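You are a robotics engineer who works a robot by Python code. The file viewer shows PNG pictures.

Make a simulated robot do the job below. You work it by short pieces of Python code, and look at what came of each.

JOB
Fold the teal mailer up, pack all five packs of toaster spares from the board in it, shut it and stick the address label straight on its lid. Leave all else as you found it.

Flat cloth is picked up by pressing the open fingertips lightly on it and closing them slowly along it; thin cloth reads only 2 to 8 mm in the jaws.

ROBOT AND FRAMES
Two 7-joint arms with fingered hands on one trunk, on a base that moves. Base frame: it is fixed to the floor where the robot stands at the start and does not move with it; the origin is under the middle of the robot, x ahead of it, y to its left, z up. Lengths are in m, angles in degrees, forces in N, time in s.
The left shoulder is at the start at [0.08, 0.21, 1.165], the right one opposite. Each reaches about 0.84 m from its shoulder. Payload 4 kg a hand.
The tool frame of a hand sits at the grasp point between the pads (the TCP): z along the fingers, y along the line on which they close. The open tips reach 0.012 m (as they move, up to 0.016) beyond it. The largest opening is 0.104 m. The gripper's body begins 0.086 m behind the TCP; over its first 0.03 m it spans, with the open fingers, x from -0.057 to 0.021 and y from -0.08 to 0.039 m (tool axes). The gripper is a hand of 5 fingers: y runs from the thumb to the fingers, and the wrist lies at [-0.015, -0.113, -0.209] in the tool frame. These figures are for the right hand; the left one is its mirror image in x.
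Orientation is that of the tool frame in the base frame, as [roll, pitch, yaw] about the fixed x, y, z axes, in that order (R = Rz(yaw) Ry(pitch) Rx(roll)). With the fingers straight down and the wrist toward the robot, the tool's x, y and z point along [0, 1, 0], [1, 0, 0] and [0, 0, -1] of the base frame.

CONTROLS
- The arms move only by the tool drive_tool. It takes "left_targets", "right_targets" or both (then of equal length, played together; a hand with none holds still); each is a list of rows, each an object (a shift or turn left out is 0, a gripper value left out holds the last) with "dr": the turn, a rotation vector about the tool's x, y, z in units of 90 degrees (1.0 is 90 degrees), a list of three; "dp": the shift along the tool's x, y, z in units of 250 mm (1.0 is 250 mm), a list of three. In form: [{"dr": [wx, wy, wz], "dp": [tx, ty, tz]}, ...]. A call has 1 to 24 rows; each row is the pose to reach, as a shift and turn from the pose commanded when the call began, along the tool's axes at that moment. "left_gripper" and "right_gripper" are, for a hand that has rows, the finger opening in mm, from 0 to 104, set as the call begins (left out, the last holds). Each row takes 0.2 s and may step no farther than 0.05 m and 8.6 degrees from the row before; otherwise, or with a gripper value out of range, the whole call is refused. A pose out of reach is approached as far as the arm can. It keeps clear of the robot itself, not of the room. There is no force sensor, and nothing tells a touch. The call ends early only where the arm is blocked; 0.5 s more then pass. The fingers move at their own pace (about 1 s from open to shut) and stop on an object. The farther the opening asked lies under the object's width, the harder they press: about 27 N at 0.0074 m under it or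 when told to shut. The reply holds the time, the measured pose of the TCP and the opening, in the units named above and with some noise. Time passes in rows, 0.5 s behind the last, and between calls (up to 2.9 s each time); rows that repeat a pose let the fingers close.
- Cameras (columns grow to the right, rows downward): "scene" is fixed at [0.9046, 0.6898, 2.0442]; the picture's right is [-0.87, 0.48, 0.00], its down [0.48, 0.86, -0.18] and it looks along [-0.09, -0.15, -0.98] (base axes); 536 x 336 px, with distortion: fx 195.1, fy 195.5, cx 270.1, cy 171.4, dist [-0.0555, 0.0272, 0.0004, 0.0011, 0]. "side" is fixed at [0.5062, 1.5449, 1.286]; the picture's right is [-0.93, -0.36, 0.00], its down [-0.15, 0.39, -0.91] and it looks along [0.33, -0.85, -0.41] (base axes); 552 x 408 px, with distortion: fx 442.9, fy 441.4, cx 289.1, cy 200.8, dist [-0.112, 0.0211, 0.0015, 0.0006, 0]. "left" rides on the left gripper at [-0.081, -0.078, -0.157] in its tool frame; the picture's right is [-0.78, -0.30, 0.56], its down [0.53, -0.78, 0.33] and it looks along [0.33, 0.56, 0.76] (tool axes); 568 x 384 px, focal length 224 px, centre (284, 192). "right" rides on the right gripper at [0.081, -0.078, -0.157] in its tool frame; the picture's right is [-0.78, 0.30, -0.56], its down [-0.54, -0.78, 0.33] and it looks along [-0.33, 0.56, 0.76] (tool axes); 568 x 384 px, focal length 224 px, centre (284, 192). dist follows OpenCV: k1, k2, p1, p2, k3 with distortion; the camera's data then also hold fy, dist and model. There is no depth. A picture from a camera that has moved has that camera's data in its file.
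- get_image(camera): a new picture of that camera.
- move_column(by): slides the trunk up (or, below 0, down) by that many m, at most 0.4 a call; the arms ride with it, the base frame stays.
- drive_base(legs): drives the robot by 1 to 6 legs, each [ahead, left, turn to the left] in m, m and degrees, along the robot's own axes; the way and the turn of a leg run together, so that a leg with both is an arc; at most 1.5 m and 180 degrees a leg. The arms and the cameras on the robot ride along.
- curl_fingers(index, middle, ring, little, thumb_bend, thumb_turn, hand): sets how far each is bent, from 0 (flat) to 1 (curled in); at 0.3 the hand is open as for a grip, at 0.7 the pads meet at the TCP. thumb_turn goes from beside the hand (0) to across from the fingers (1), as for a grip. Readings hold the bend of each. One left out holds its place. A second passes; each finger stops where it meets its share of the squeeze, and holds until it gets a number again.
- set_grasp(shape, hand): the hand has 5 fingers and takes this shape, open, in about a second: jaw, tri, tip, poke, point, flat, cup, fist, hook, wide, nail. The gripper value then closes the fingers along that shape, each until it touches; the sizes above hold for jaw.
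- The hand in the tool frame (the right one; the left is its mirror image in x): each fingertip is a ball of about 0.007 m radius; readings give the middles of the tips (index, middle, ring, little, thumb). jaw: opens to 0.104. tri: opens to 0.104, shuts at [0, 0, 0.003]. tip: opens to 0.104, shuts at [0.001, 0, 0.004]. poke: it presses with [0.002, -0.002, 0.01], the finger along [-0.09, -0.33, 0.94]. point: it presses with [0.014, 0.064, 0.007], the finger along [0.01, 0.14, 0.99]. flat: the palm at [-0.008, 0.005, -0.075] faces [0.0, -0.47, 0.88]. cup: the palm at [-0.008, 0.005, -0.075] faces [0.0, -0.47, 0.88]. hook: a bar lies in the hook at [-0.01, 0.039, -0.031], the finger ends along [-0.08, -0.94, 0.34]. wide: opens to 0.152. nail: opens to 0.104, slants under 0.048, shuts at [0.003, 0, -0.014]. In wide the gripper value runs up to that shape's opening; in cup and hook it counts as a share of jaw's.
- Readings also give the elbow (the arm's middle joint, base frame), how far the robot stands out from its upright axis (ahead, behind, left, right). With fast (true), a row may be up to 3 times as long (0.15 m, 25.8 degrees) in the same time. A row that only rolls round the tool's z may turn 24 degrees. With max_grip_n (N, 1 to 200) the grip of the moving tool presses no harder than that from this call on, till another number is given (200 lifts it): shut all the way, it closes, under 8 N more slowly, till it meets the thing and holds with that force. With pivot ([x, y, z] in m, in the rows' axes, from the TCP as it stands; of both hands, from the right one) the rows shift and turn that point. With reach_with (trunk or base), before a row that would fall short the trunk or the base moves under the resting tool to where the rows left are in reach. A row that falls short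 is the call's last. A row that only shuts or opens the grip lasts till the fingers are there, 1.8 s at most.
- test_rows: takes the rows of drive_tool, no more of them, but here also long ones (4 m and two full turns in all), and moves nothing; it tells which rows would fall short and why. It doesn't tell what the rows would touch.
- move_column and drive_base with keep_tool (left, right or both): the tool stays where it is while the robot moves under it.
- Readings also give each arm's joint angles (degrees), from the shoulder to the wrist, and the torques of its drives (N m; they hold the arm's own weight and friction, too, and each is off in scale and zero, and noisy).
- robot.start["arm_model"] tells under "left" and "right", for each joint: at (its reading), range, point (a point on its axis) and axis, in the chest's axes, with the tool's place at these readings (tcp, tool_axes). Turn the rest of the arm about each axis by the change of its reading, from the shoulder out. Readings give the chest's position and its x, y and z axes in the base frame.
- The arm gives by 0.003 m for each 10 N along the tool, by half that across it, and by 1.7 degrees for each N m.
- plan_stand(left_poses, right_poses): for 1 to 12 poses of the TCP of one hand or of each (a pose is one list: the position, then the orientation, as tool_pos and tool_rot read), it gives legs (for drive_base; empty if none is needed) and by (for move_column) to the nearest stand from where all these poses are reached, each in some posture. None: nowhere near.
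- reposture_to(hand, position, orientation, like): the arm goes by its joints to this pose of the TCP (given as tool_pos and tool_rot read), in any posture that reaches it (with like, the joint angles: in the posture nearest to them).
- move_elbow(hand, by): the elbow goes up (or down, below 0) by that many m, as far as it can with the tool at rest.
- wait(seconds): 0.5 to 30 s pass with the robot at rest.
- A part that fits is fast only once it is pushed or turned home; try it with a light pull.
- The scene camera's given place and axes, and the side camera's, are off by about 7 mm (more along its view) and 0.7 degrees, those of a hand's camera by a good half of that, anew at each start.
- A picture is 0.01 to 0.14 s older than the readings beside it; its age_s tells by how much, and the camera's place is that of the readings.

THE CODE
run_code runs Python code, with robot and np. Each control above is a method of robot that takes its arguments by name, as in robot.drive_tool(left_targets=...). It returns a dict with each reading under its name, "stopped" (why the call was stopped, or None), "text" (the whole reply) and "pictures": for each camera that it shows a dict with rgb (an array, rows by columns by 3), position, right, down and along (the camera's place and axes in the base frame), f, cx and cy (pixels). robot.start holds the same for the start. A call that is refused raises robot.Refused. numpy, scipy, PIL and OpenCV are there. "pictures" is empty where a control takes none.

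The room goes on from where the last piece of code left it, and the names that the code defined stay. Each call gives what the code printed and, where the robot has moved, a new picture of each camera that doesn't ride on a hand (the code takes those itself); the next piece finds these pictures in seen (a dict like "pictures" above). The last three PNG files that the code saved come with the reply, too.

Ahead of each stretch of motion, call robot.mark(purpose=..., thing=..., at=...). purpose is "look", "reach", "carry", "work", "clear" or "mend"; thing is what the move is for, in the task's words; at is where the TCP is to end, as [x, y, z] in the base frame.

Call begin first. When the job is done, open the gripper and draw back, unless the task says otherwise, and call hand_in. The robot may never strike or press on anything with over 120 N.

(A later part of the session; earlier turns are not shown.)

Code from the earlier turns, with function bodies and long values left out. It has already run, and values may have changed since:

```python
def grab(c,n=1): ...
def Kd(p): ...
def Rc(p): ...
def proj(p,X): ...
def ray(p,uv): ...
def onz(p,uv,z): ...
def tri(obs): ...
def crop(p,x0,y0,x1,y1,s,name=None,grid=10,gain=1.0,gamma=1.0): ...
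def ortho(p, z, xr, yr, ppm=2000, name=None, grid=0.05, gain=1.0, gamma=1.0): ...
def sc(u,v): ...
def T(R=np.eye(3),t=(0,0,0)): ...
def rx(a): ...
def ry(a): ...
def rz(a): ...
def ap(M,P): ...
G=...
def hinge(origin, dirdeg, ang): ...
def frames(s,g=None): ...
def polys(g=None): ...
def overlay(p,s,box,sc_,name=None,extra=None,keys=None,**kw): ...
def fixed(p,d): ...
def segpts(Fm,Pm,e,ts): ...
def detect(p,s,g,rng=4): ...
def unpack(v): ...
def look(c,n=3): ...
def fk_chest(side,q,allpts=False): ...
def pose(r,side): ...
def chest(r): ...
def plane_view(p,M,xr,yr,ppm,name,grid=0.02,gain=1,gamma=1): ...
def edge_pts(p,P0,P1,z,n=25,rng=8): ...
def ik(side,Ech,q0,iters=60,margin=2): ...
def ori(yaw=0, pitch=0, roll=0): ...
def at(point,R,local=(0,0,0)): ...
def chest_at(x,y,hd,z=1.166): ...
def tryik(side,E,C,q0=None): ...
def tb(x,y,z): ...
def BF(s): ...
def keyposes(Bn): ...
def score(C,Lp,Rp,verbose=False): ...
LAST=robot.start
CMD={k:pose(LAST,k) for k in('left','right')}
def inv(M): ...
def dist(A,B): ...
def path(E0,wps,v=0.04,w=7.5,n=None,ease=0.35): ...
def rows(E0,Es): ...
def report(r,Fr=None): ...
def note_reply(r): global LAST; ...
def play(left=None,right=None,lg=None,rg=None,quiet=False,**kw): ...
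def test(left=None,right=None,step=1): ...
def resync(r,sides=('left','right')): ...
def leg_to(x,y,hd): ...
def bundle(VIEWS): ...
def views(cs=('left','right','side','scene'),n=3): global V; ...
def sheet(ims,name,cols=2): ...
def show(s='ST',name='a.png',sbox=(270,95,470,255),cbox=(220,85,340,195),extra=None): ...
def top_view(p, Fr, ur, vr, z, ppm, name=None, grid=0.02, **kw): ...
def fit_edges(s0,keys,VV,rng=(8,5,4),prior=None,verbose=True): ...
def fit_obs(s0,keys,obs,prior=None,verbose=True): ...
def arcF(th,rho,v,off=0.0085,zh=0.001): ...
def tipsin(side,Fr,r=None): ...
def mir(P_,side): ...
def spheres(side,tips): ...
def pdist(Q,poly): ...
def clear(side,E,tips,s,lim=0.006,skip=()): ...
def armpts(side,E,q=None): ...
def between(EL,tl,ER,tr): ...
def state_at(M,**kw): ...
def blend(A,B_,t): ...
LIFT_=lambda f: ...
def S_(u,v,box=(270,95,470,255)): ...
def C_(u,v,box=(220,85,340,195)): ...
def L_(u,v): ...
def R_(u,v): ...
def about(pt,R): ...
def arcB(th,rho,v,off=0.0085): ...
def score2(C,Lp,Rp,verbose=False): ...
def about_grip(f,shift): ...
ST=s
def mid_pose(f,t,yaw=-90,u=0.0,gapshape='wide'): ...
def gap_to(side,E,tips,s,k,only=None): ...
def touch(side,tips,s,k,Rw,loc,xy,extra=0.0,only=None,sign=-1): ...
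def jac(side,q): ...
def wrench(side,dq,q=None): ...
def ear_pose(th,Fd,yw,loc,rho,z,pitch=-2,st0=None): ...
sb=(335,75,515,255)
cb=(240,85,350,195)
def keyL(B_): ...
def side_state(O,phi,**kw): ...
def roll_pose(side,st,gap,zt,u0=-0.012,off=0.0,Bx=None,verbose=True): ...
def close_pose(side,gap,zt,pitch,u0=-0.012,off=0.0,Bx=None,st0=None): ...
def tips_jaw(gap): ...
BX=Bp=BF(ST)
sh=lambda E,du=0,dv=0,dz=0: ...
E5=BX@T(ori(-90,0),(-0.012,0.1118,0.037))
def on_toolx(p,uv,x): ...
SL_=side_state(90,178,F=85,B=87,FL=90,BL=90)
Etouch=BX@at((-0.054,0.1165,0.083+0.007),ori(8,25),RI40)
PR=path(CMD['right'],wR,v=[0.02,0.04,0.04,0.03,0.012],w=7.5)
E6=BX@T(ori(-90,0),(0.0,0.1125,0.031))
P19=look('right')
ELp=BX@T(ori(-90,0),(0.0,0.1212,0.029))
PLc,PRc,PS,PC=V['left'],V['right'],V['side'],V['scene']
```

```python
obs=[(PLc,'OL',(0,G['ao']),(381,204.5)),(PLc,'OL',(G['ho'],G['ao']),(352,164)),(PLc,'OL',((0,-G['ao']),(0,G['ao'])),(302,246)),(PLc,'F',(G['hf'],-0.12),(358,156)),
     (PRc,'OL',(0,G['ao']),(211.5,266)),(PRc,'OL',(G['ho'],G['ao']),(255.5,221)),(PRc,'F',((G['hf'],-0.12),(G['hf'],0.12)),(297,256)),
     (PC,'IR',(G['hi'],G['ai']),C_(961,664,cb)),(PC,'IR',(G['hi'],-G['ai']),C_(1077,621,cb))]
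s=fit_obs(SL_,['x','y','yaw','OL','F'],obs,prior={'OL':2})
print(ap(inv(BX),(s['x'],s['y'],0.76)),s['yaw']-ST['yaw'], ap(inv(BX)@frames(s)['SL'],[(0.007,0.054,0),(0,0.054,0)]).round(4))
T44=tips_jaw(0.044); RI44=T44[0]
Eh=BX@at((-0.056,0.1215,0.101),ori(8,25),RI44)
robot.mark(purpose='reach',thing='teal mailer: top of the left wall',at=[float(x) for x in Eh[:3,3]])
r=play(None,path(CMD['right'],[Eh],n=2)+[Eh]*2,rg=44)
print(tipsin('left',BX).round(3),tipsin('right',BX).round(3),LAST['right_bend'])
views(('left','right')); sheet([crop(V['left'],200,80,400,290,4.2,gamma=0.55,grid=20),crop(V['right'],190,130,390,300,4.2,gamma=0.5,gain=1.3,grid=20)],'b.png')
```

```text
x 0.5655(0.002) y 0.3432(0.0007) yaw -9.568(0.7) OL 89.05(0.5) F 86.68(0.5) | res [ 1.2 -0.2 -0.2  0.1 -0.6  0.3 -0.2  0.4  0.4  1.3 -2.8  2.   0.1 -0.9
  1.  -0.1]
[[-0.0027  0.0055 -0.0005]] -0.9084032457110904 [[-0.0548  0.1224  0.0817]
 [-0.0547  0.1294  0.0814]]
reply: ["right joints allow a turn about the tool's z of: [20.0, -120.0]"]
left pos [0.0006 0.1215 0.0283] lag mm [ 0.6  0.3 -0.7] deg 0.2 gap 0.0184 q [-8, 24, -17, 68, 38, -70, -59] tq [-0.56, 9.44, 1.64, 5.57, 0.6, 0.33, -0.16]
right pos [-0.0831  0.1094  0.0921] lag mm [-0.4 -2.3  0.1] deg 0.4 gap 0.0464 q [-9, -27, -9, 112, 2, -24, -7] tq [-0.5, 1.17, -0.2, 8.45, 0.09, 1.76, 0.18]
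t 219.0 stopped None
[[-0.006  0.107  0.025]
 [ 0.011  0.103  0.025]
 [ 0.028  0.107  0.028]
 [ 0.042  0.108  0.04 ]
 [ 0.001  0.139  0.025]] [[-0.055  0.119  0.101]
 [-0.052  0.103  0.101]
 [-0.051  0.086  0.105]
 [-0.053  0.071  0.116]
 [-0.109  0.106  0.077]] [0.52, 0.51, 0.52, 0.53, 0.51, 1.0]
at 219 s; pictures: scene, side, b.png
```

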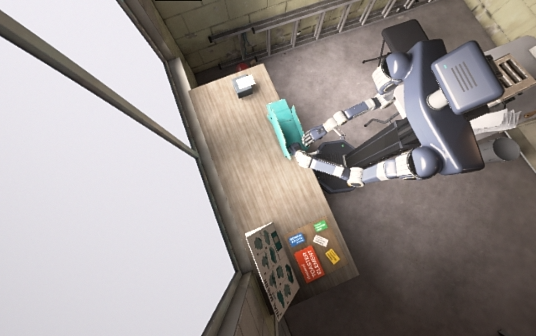

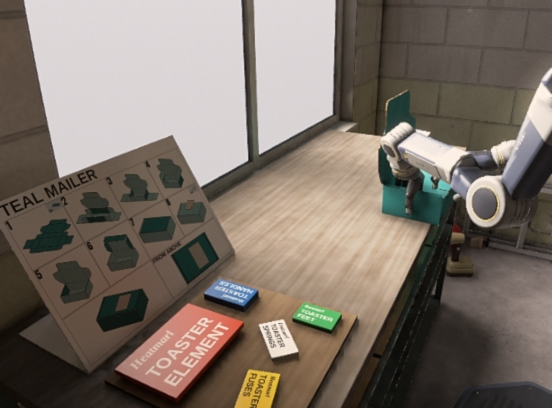

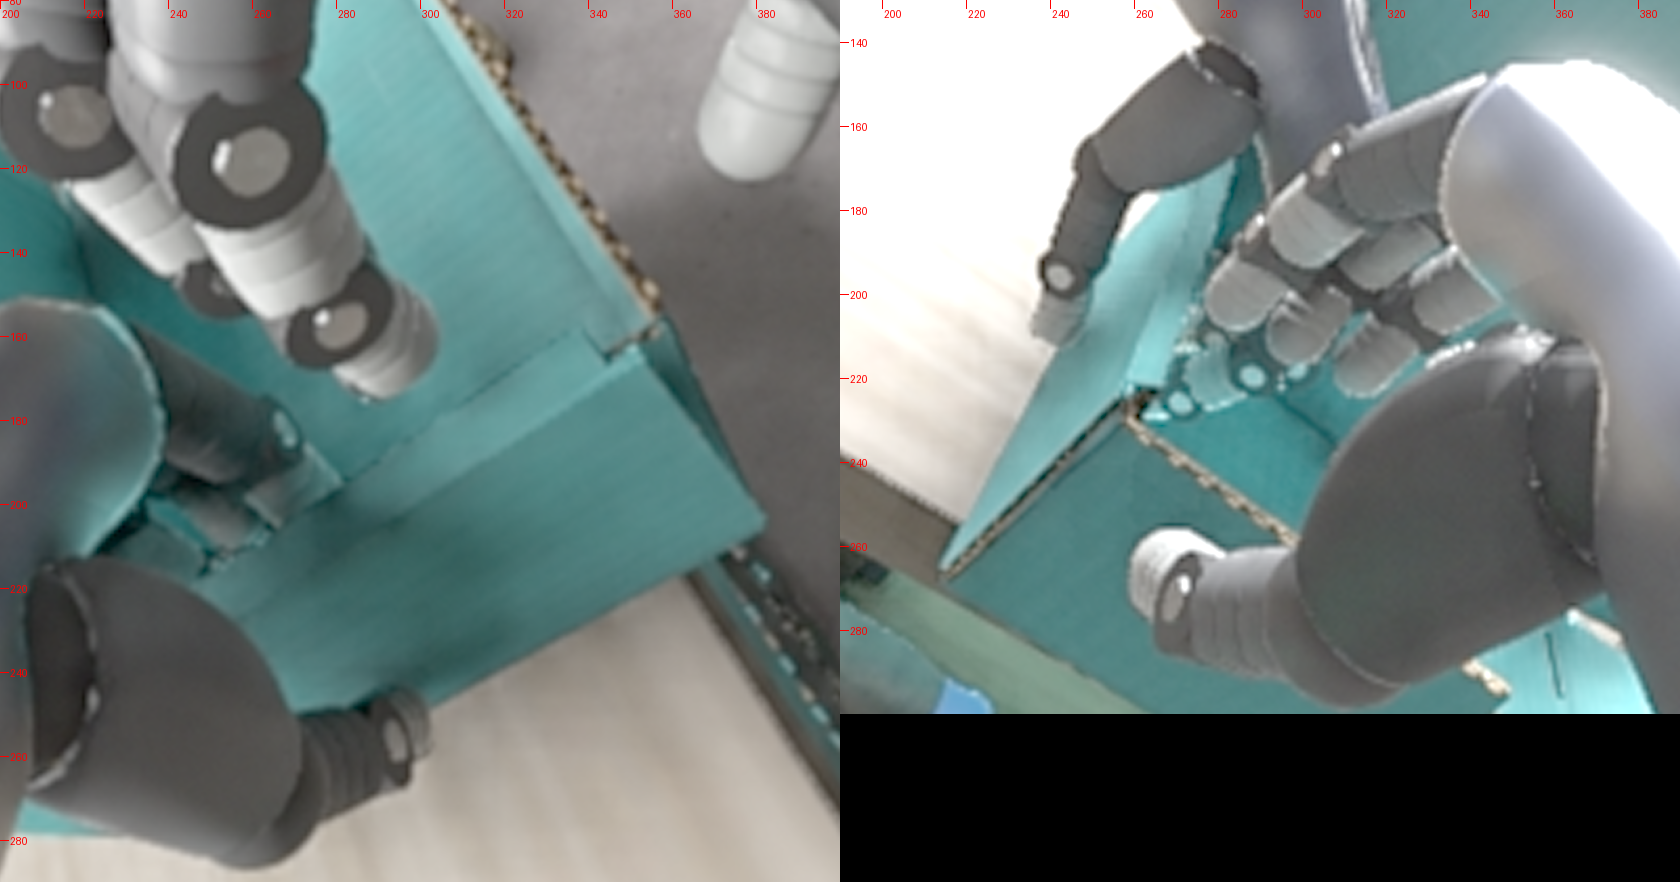

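```python
views(['scene','side','left','right'])
sheet([crop(V['side'],*sb,4),crop(V['scene'],*cb,6)],'a.png')
crop(V['left'],0,0,568,384,2,'b.png'); crop(V['right'],0,0,568,384,2,'c.png')
```

```text
at 219 s; pictures: a.png, b.png, c.png
```

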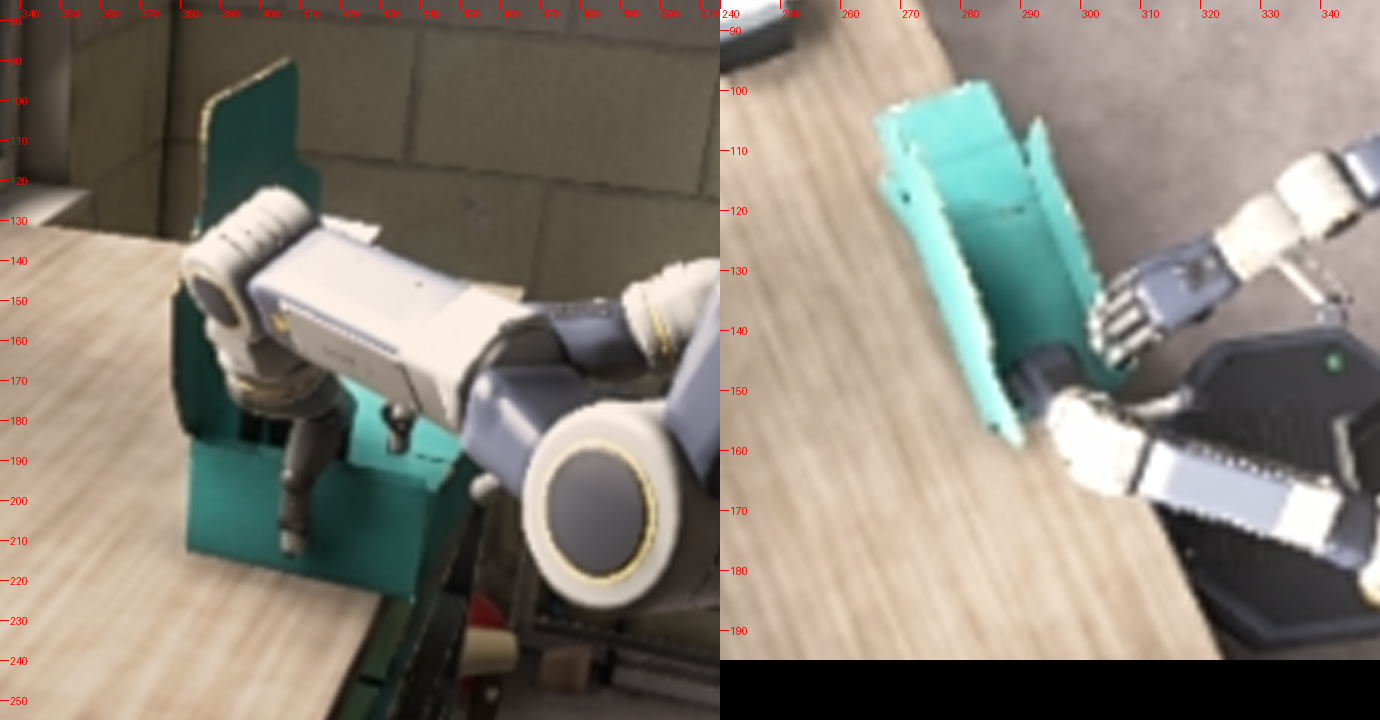

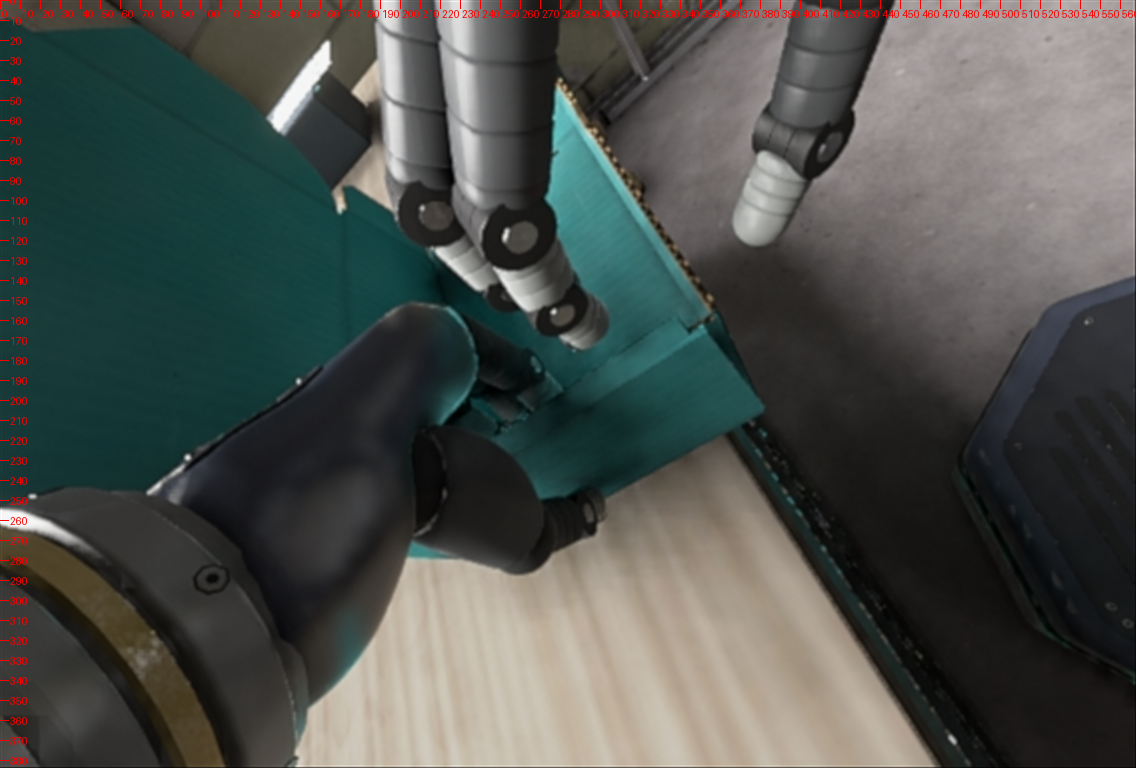

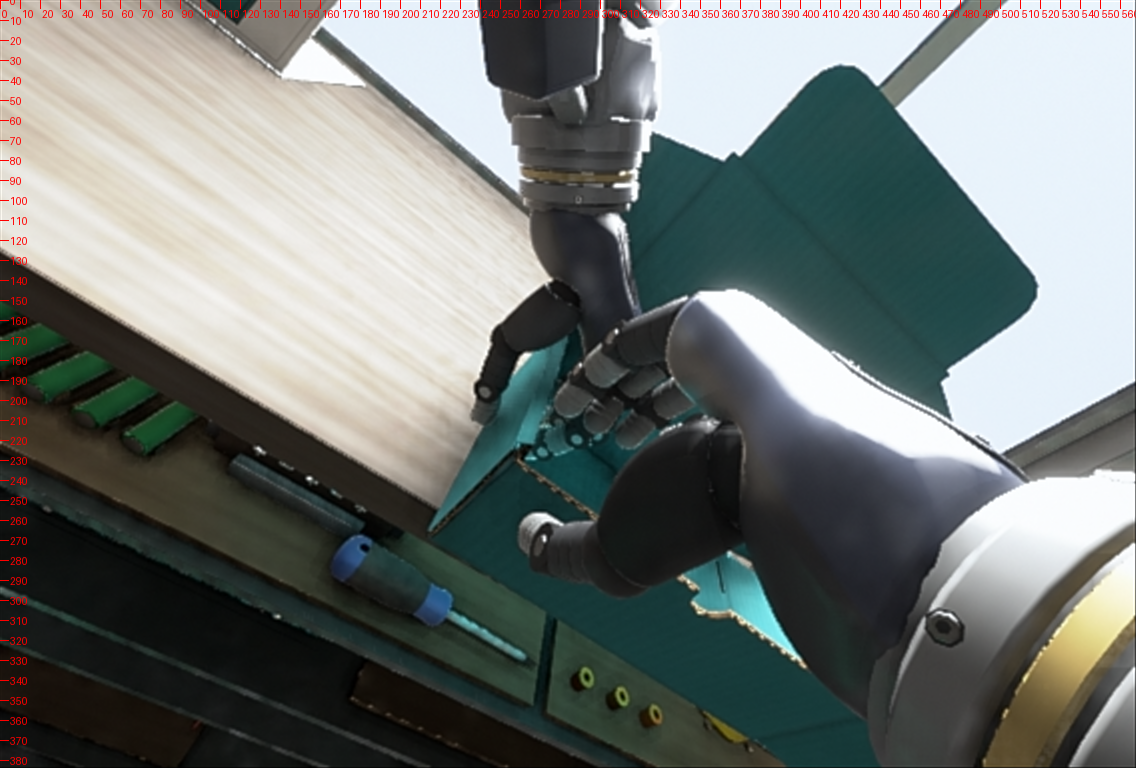

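```python
ER0=CMD['right'].copy(); EL0=CMD['left'].copy()
print(ap(inv(BX)@ER0,RI44), tipsin('right',BX)[0])
ELs=sh(EL0,0,0.005,0)
ER1=sh(ER0,0.002,0.004,-0.012)
robot.mark(purpose='work',thing='left inner wall of the mailer',at=ELs[:3,3].tolist())
r=play(left=path(EL0,[ELs],n=3),right=path(ER0,[ER1],n=3),lg=0)
print(tipsin('right',BX).round(4)); print(tipsin('left',BX).round(4))
views()
sheet([crop(V['left'],200,100,400,300,4),crop(V['right'],190,140,390,340,4)],'a.png')
```

```text
[[-0.056   0.1215  0.101 ]] [-0.0551  0.1195  0.1006]
reply: ["left joints allow a turn about the tool's z of: [80.0, -80.0]", "right joints allow a turn about the tool's z of: [20.0, -80.0]"]
left pos [0.0006 0.1253 0.0303] lag mm [ 0.6 -0.9  1.3] deg 0.3 gap 0.0084 q [-8, 24, -17, 69, 38, -70, -59] tq [-0.83, 8.61, 1.44, 5.62, 0.7, 0.05, -0.18]
right pos [-0.0825  0.1151  0.0797] lag mm [-1.8 -0.6 -0.3] deg 0.4 gap 0.0419 q [-8, -26, -11, 110, 1, -22, -6] tq [-0.34, 0.62, 0.38, 8.15, -0.01, 1.7, 0.13]
t 220.8 stopped None
[[-0.0559  0.125   0.0885]
 [-0.053   0.1076  0.0885]
 [-0.0526  0.0922  0.0916]
 [-0.0533  0.0765  0.1035]
 [-0.1083  0.1115  0.0642]]
[[-0.01    0.1143  0.0269]
 [ 0.0119  0.1156  0.0292]
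 [ 0.028   0.1161  0.0309]
 [ 0.043   0.1152  0.0422]
 [-0.0025  0.1334  0.0292]]
at 221 s; pictures: scene, side, a.png
```

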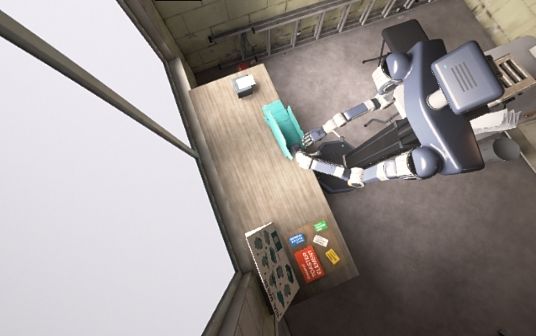

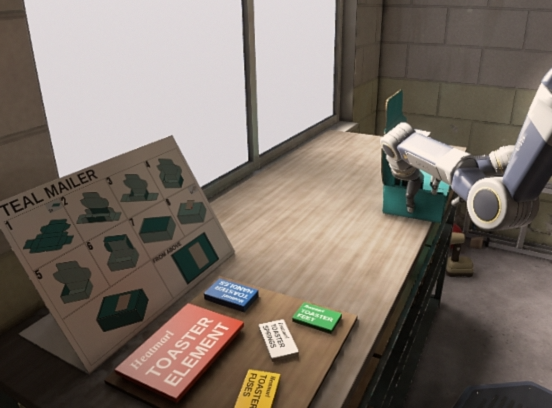

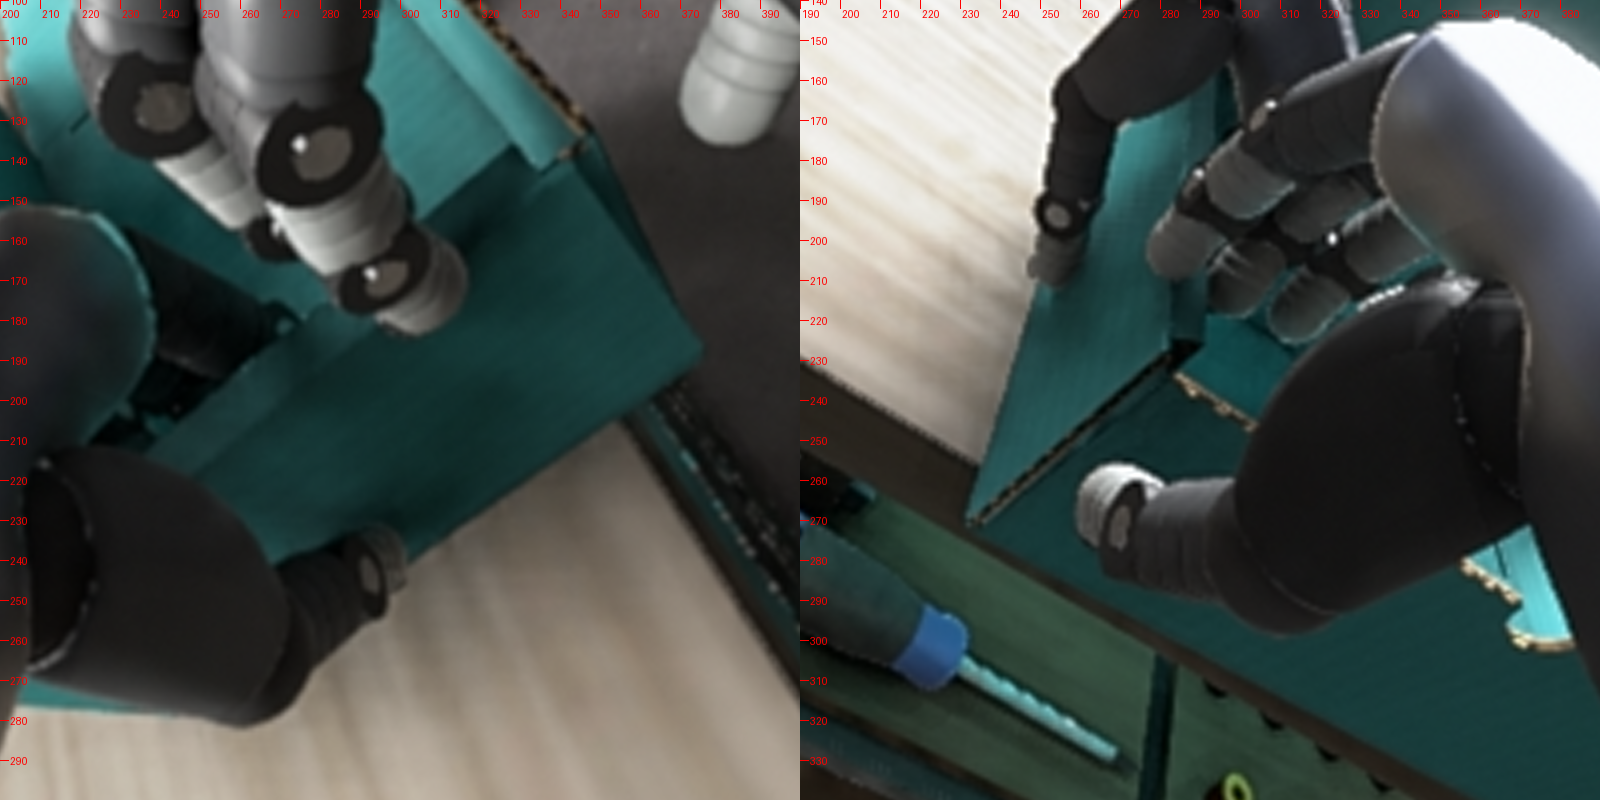

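```python
tq0=np.array(LAST['right_joint torques'])
ER2=sh(ER1,0.001,-0.002,-0.009)
robot.mark(purpose='work',thing='left inner wall of the mailer',at=ER2[:3,3].tolist())
r=play(right=path(ER1,[ER2],n=3))
print(tipsin('right',BX).round(4)); print(tipsin('left',BX).round(4))
print(wrench('right',np.array(r['right_joint torques'])-tq0)[0].round(1))
views()
sheet([crop(V['left'],200,100,400,300,4),crop(V['right'],190,140,390,340,4)],'a.png')
```

```text
reply: ["right joints allow a turn about the tool's z of: [20.0, -80.0]"]
left pos [0.0001 0.1251 0.0274] lag mm [ 0.1 -1.1 -1.6] deg 0.3 gap 0.0084 q [-8, 24, -17, 68, 38, -70, -59] tq [-0.52, 10.57, 1.36, 7.14, 1.24, -0.14, -0.06]
right pos [-0.0799  0.1147  0.0754] lag mm [-0.2  1.   4.4] deg 0.7 gap 0.0442 q [-9, -26, -10, 108, 2, -20, -7] tq [0.38, -0.58, 1.67, 4.32, -0.38, 0.06, 0.03]
t 221.9 stopped None
[[-0.0534  0.1244  0.0843]
 [-0.0503  0.1074  0.0843]
 [-0.0499  0.092   0.0874]
 [-0.0505  0.0763  0.0993]
 [-0.1056  0.1109  0.0597]]
[[-0.0077  0.1146  0.0229]
 [ 0.0114  0.1154  0.0263]
 [ 0.0284  0.1163  0.0268]
 [ 0.0425  0.115   0.0393]
 [-0.002   0.1321  0.0255]]
[-5.1  2.5  7.7 -0.2 -0.9 -0.3]
at 222 s; pictures: scene, side, a.png
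```

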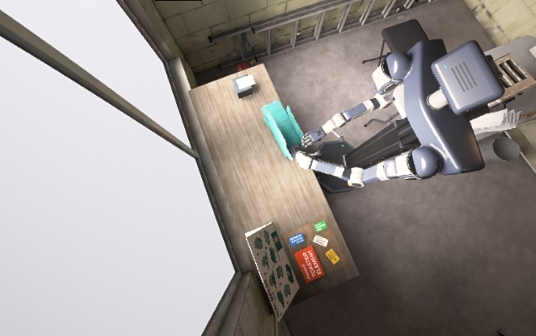

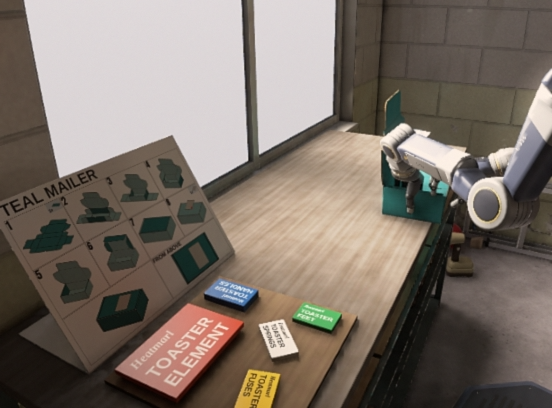

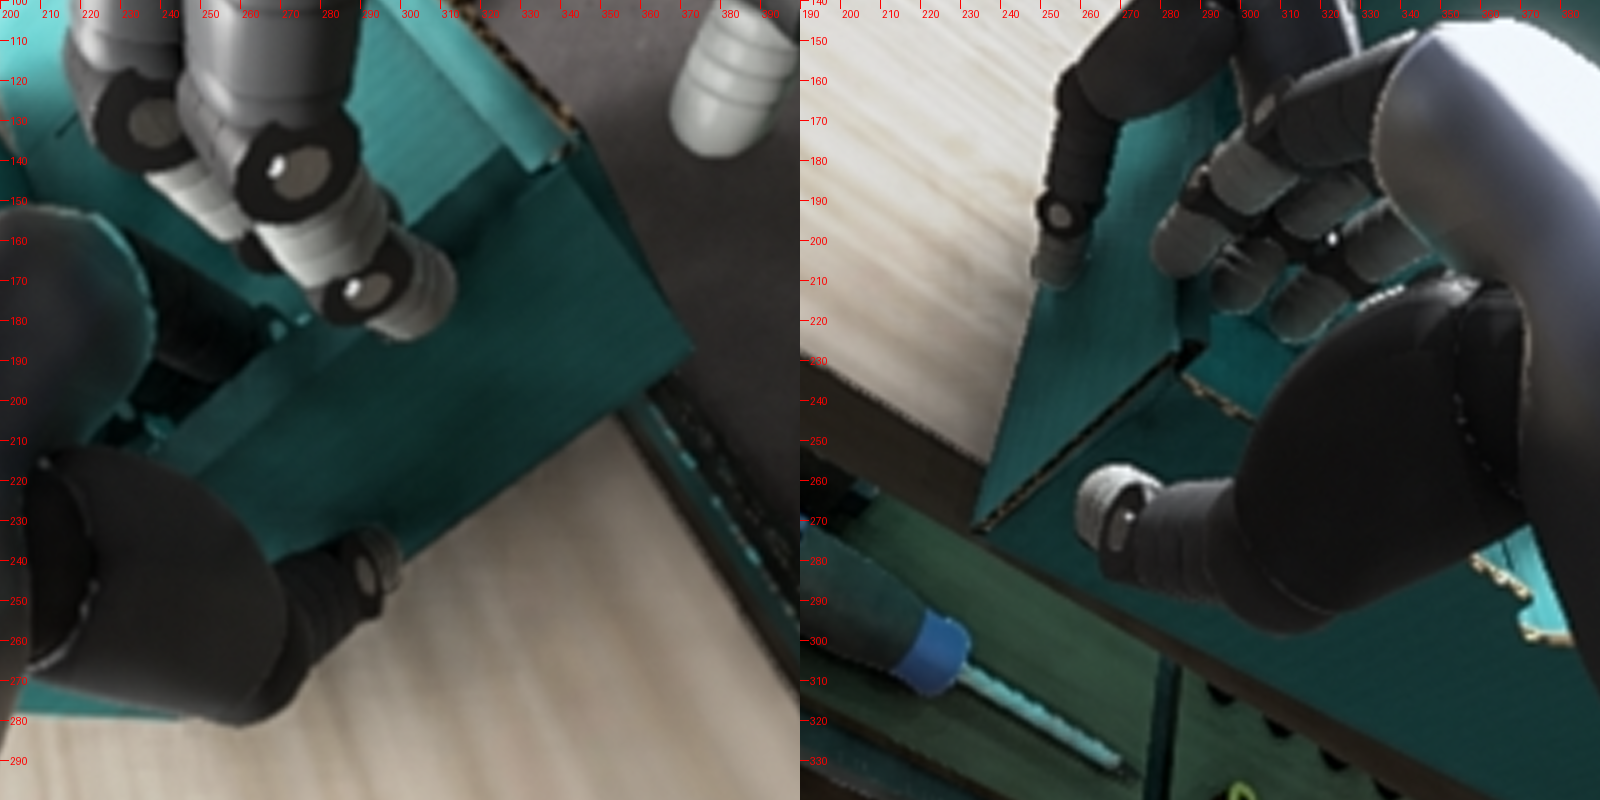

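```python
ER3=sh(ER2,0,-0.001,-0.006)
robot.mark(purpose='work',thing='left inner wall of the mailer',at=ER3[:3,3].tolist())
r=play(right=path(ER2,[ER3],n=3),left=path(CMD['left'],[sh(ELs,0,0,-0.003)],n=3))
print(tipsin('right',BX).round(4)); print(tipsin('left',BX).round(4))
print(wrench('right',np.array(r['right_joint torques'])-tq0)[0].round(1))
views(); V1=V
sheet([crop(V['left'],200,100,400,300,4),crop(V['right'],190,140,390,340,4)],'a.png')
```

```text
reply: ["left joints allow a turn about the tool's z of: [80.0, -100.0]", "right joints allow a turn about the tool's z of: [20.0, -80.0]"]
left pos [0.0004 0.1252 0.0272] lag mm [ 0.4 -1.   1.2] deg 0.3 gap 0.0083 q [-8, 24, -17, 68, 38, -70, -60] tq [-1.1, 9.81, 1.46, 6.03, 1.17, -0.27, -0.09]
right pos [-0.0793  0.1139  0.0735] lag mm [0.4 1.3 8.5] deg 1.6 gap 0.0442 q [-10, -26, -9, 108, 3, -18, -8] tq [0.32, -3.03, 1.79, 0.26, -0.56, -1.87, -0.06]
t 223.2 stopped None
[[-0.0504  0.1234  0.0839]
 [-0.0499  0.1067  0.0829]
 [-0.0495  0.0912  0.086 ]
 [-0.0503  0.0755  0.0978]
 [-0.1047  0.1102  0.0574]]
[[-0.0058  0.1145  0.0237]
 [ 0.0117  0.1154  0.0261]
 [ 0.0275  0.1171  0.0275]
 [ 0.0427  0.1151  0.0391]
 [ 0.0006  0.1331  0.0256]]
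[-7.2  1.8 14.9 -0.  -1.7 -0.1]
at 223 s; pictures: scene, side, a.png
```

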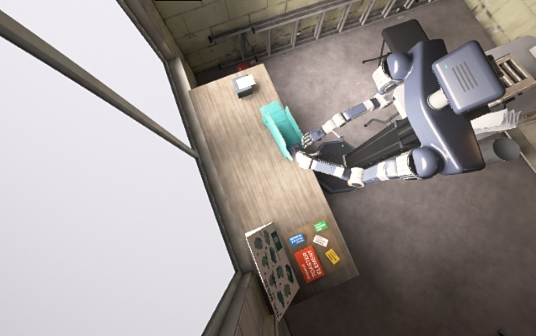

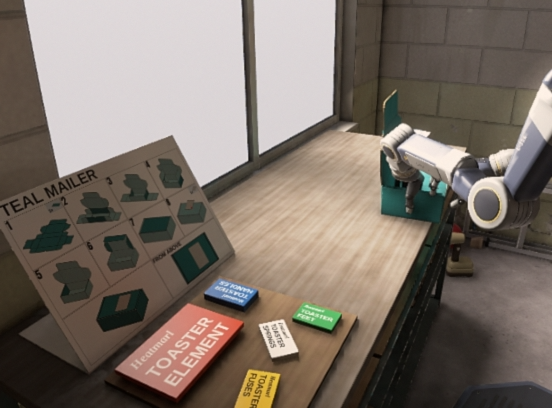

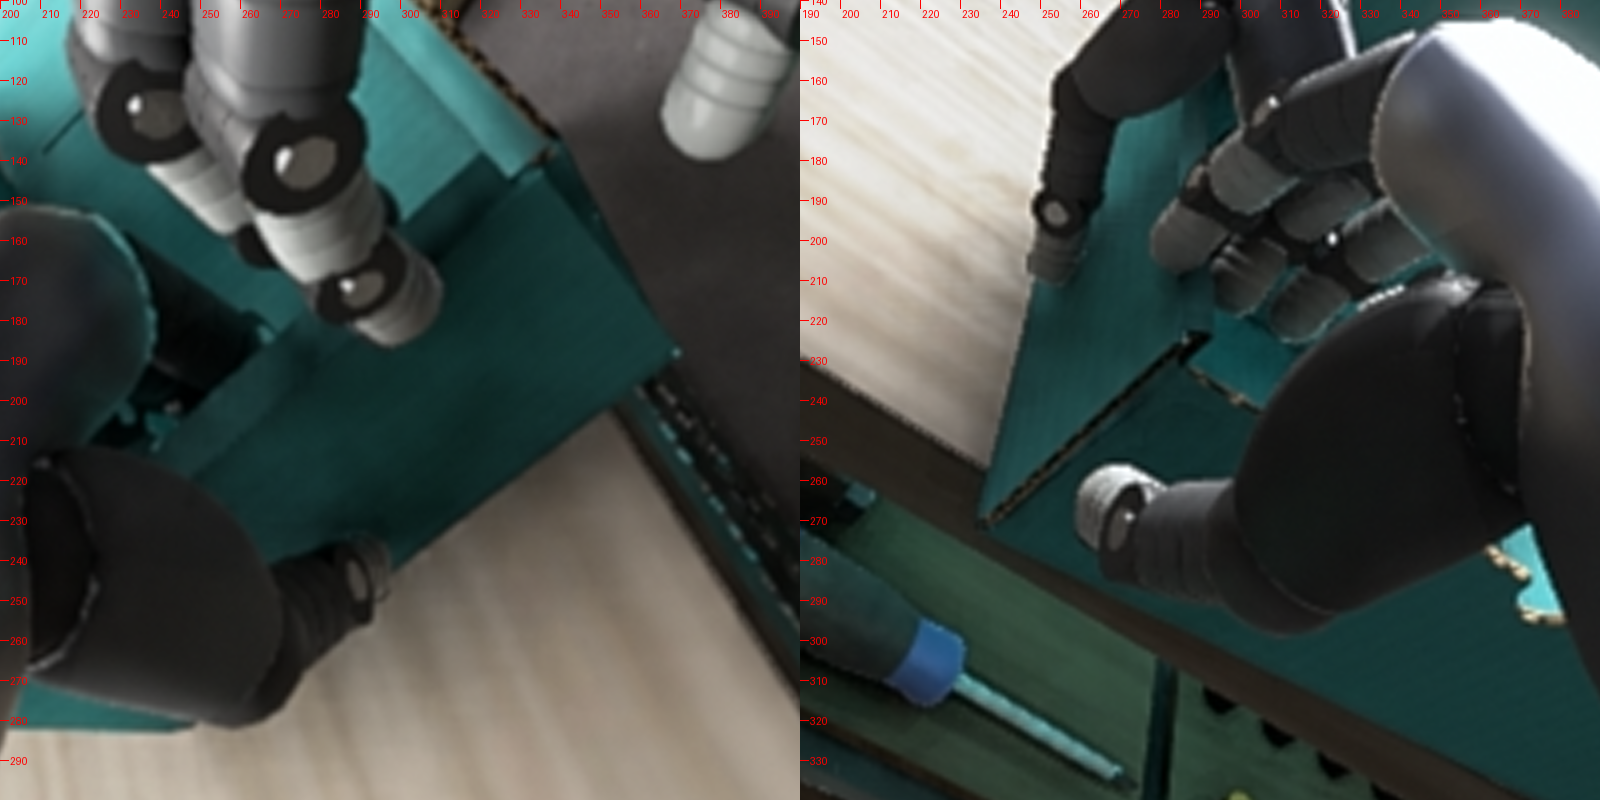

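```python
robot.mark(purpose='clear',thing='left inner wall of the mailer',at=CMD['left'][:3,3].tolist())
r=play(left=[sh(CMD['left'],0,-0.002,0.002),sh(CMD['left'],0,-0.004,0.003)],lg=34)
views(); V2=V
ER4=sh(ER3,-0.008,-0.012,0.035)
robot.mark(purpose='clear',thing='left inner wall of the mailer',at=ER4[:3,3].tolist())
r=play(right=path(ER3,[sh(ER3,0,0,0.018),ER4],n=3))
views(); V3=V
sheet([crop(v[c],*b,4,gain=1.3) for v in (V2,V3) for c,b in (('left',(200,100,400,270)),('right',(190,140,390,310)))],'a.png')
```

```text
reply: ["left joints allow a turn about the tool's z of: [70.0, -180.0]"]
left pos [-0.      0.1237  0.0296] lag mm [-0.   1.5  0.6] deg 0.2 gap 0.0357 q [-8, 24, -17, 68, 38, -70, -59] tq [-0.17, 9.71, 1.56, 5.32, 0.39, 0.3, -0.15]
right pos [-0.0799  0.1148  0.0744] lag mm [-0.2  2.1  9.4] deg 1.7 gap 0.0441 q [-10, -26, -9, 107, 3, -18, -8] tq [0.6, -3.44, 1.64, -0.27, -0.65, -2.37, -0.03]
t 224.8 stopped None
reply: ["right joints allow a turn about the tool's z of: [20.0, -90.0]"]
left pos [0.0005 0.1228 0.0302] lag mm [0.5 0.6 1.2] deg 0.1 gap 0.0348 q [-8, 24, -17, 68, 38, -70, -59] tq [-0.54, 9.38, 1.7, 4.97, 0.5, 0.29, -0.18]
right pos [-0.0889  0.101   0.1003] lag mm [-1.3  0.3  0.3] deg 0.2 gap 0.043 q [-12, -28, -6, 115, 6, -25, -9] tq [-0.15, 1.09, -0.14, 8.26, 0.05, 1.65, 0.18]
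t 225.9 stopped None
at 226 s; pictures: scene, side, a.png
```

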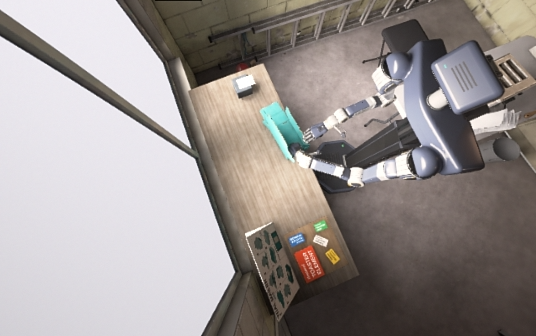

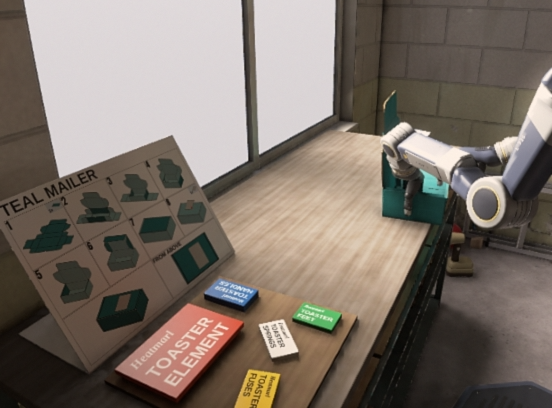

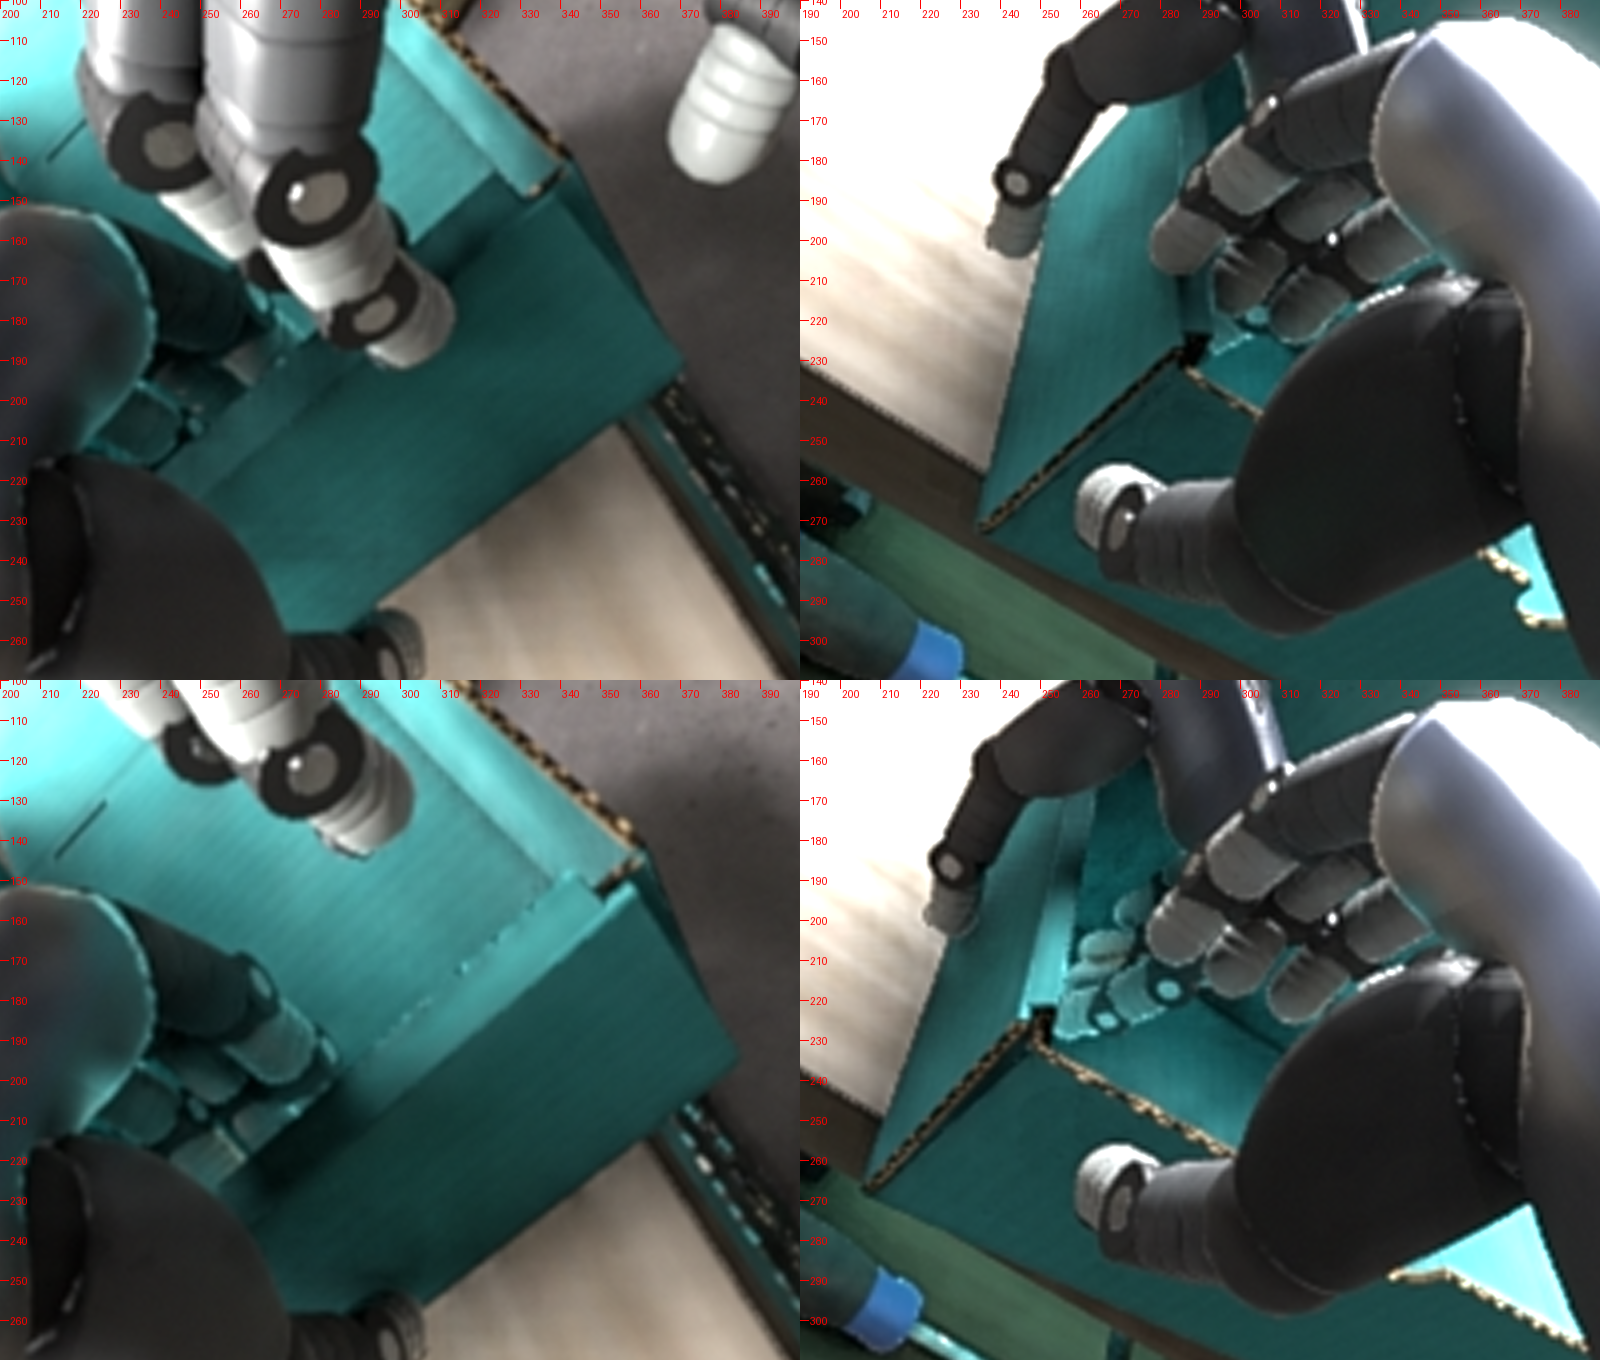

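```python
views(n=6)
print(ap(inv(BX),V['right']['position']),ap(inv(BX),V['left']['position']))
print(tipsin('left',BX).round(4))
crop(V['right'],200,140,330,280,8,'a.png',gain=1.8,gamma=0.8)
crop(V['left'],220,110,400,270,7,'b.png',gain=1.5)
crop(V['right'],0,0,568,384,2,'c.png')
```

```text
[[-0.2337  0.1614  0.2084]] [[-0.0823  0.1997  0.1896]]
[[-0.0063  0.0994  0.0264]
 [ 0.0118  0.098   0.0261]
 [ 0.0284  0.0985  0.03  ]
 [ 0.0426  0.0964  0.0423]
 [-0.0002  0.1494  0.0282]]
at 226 s; pictures: a.png, b.png, c.png
```

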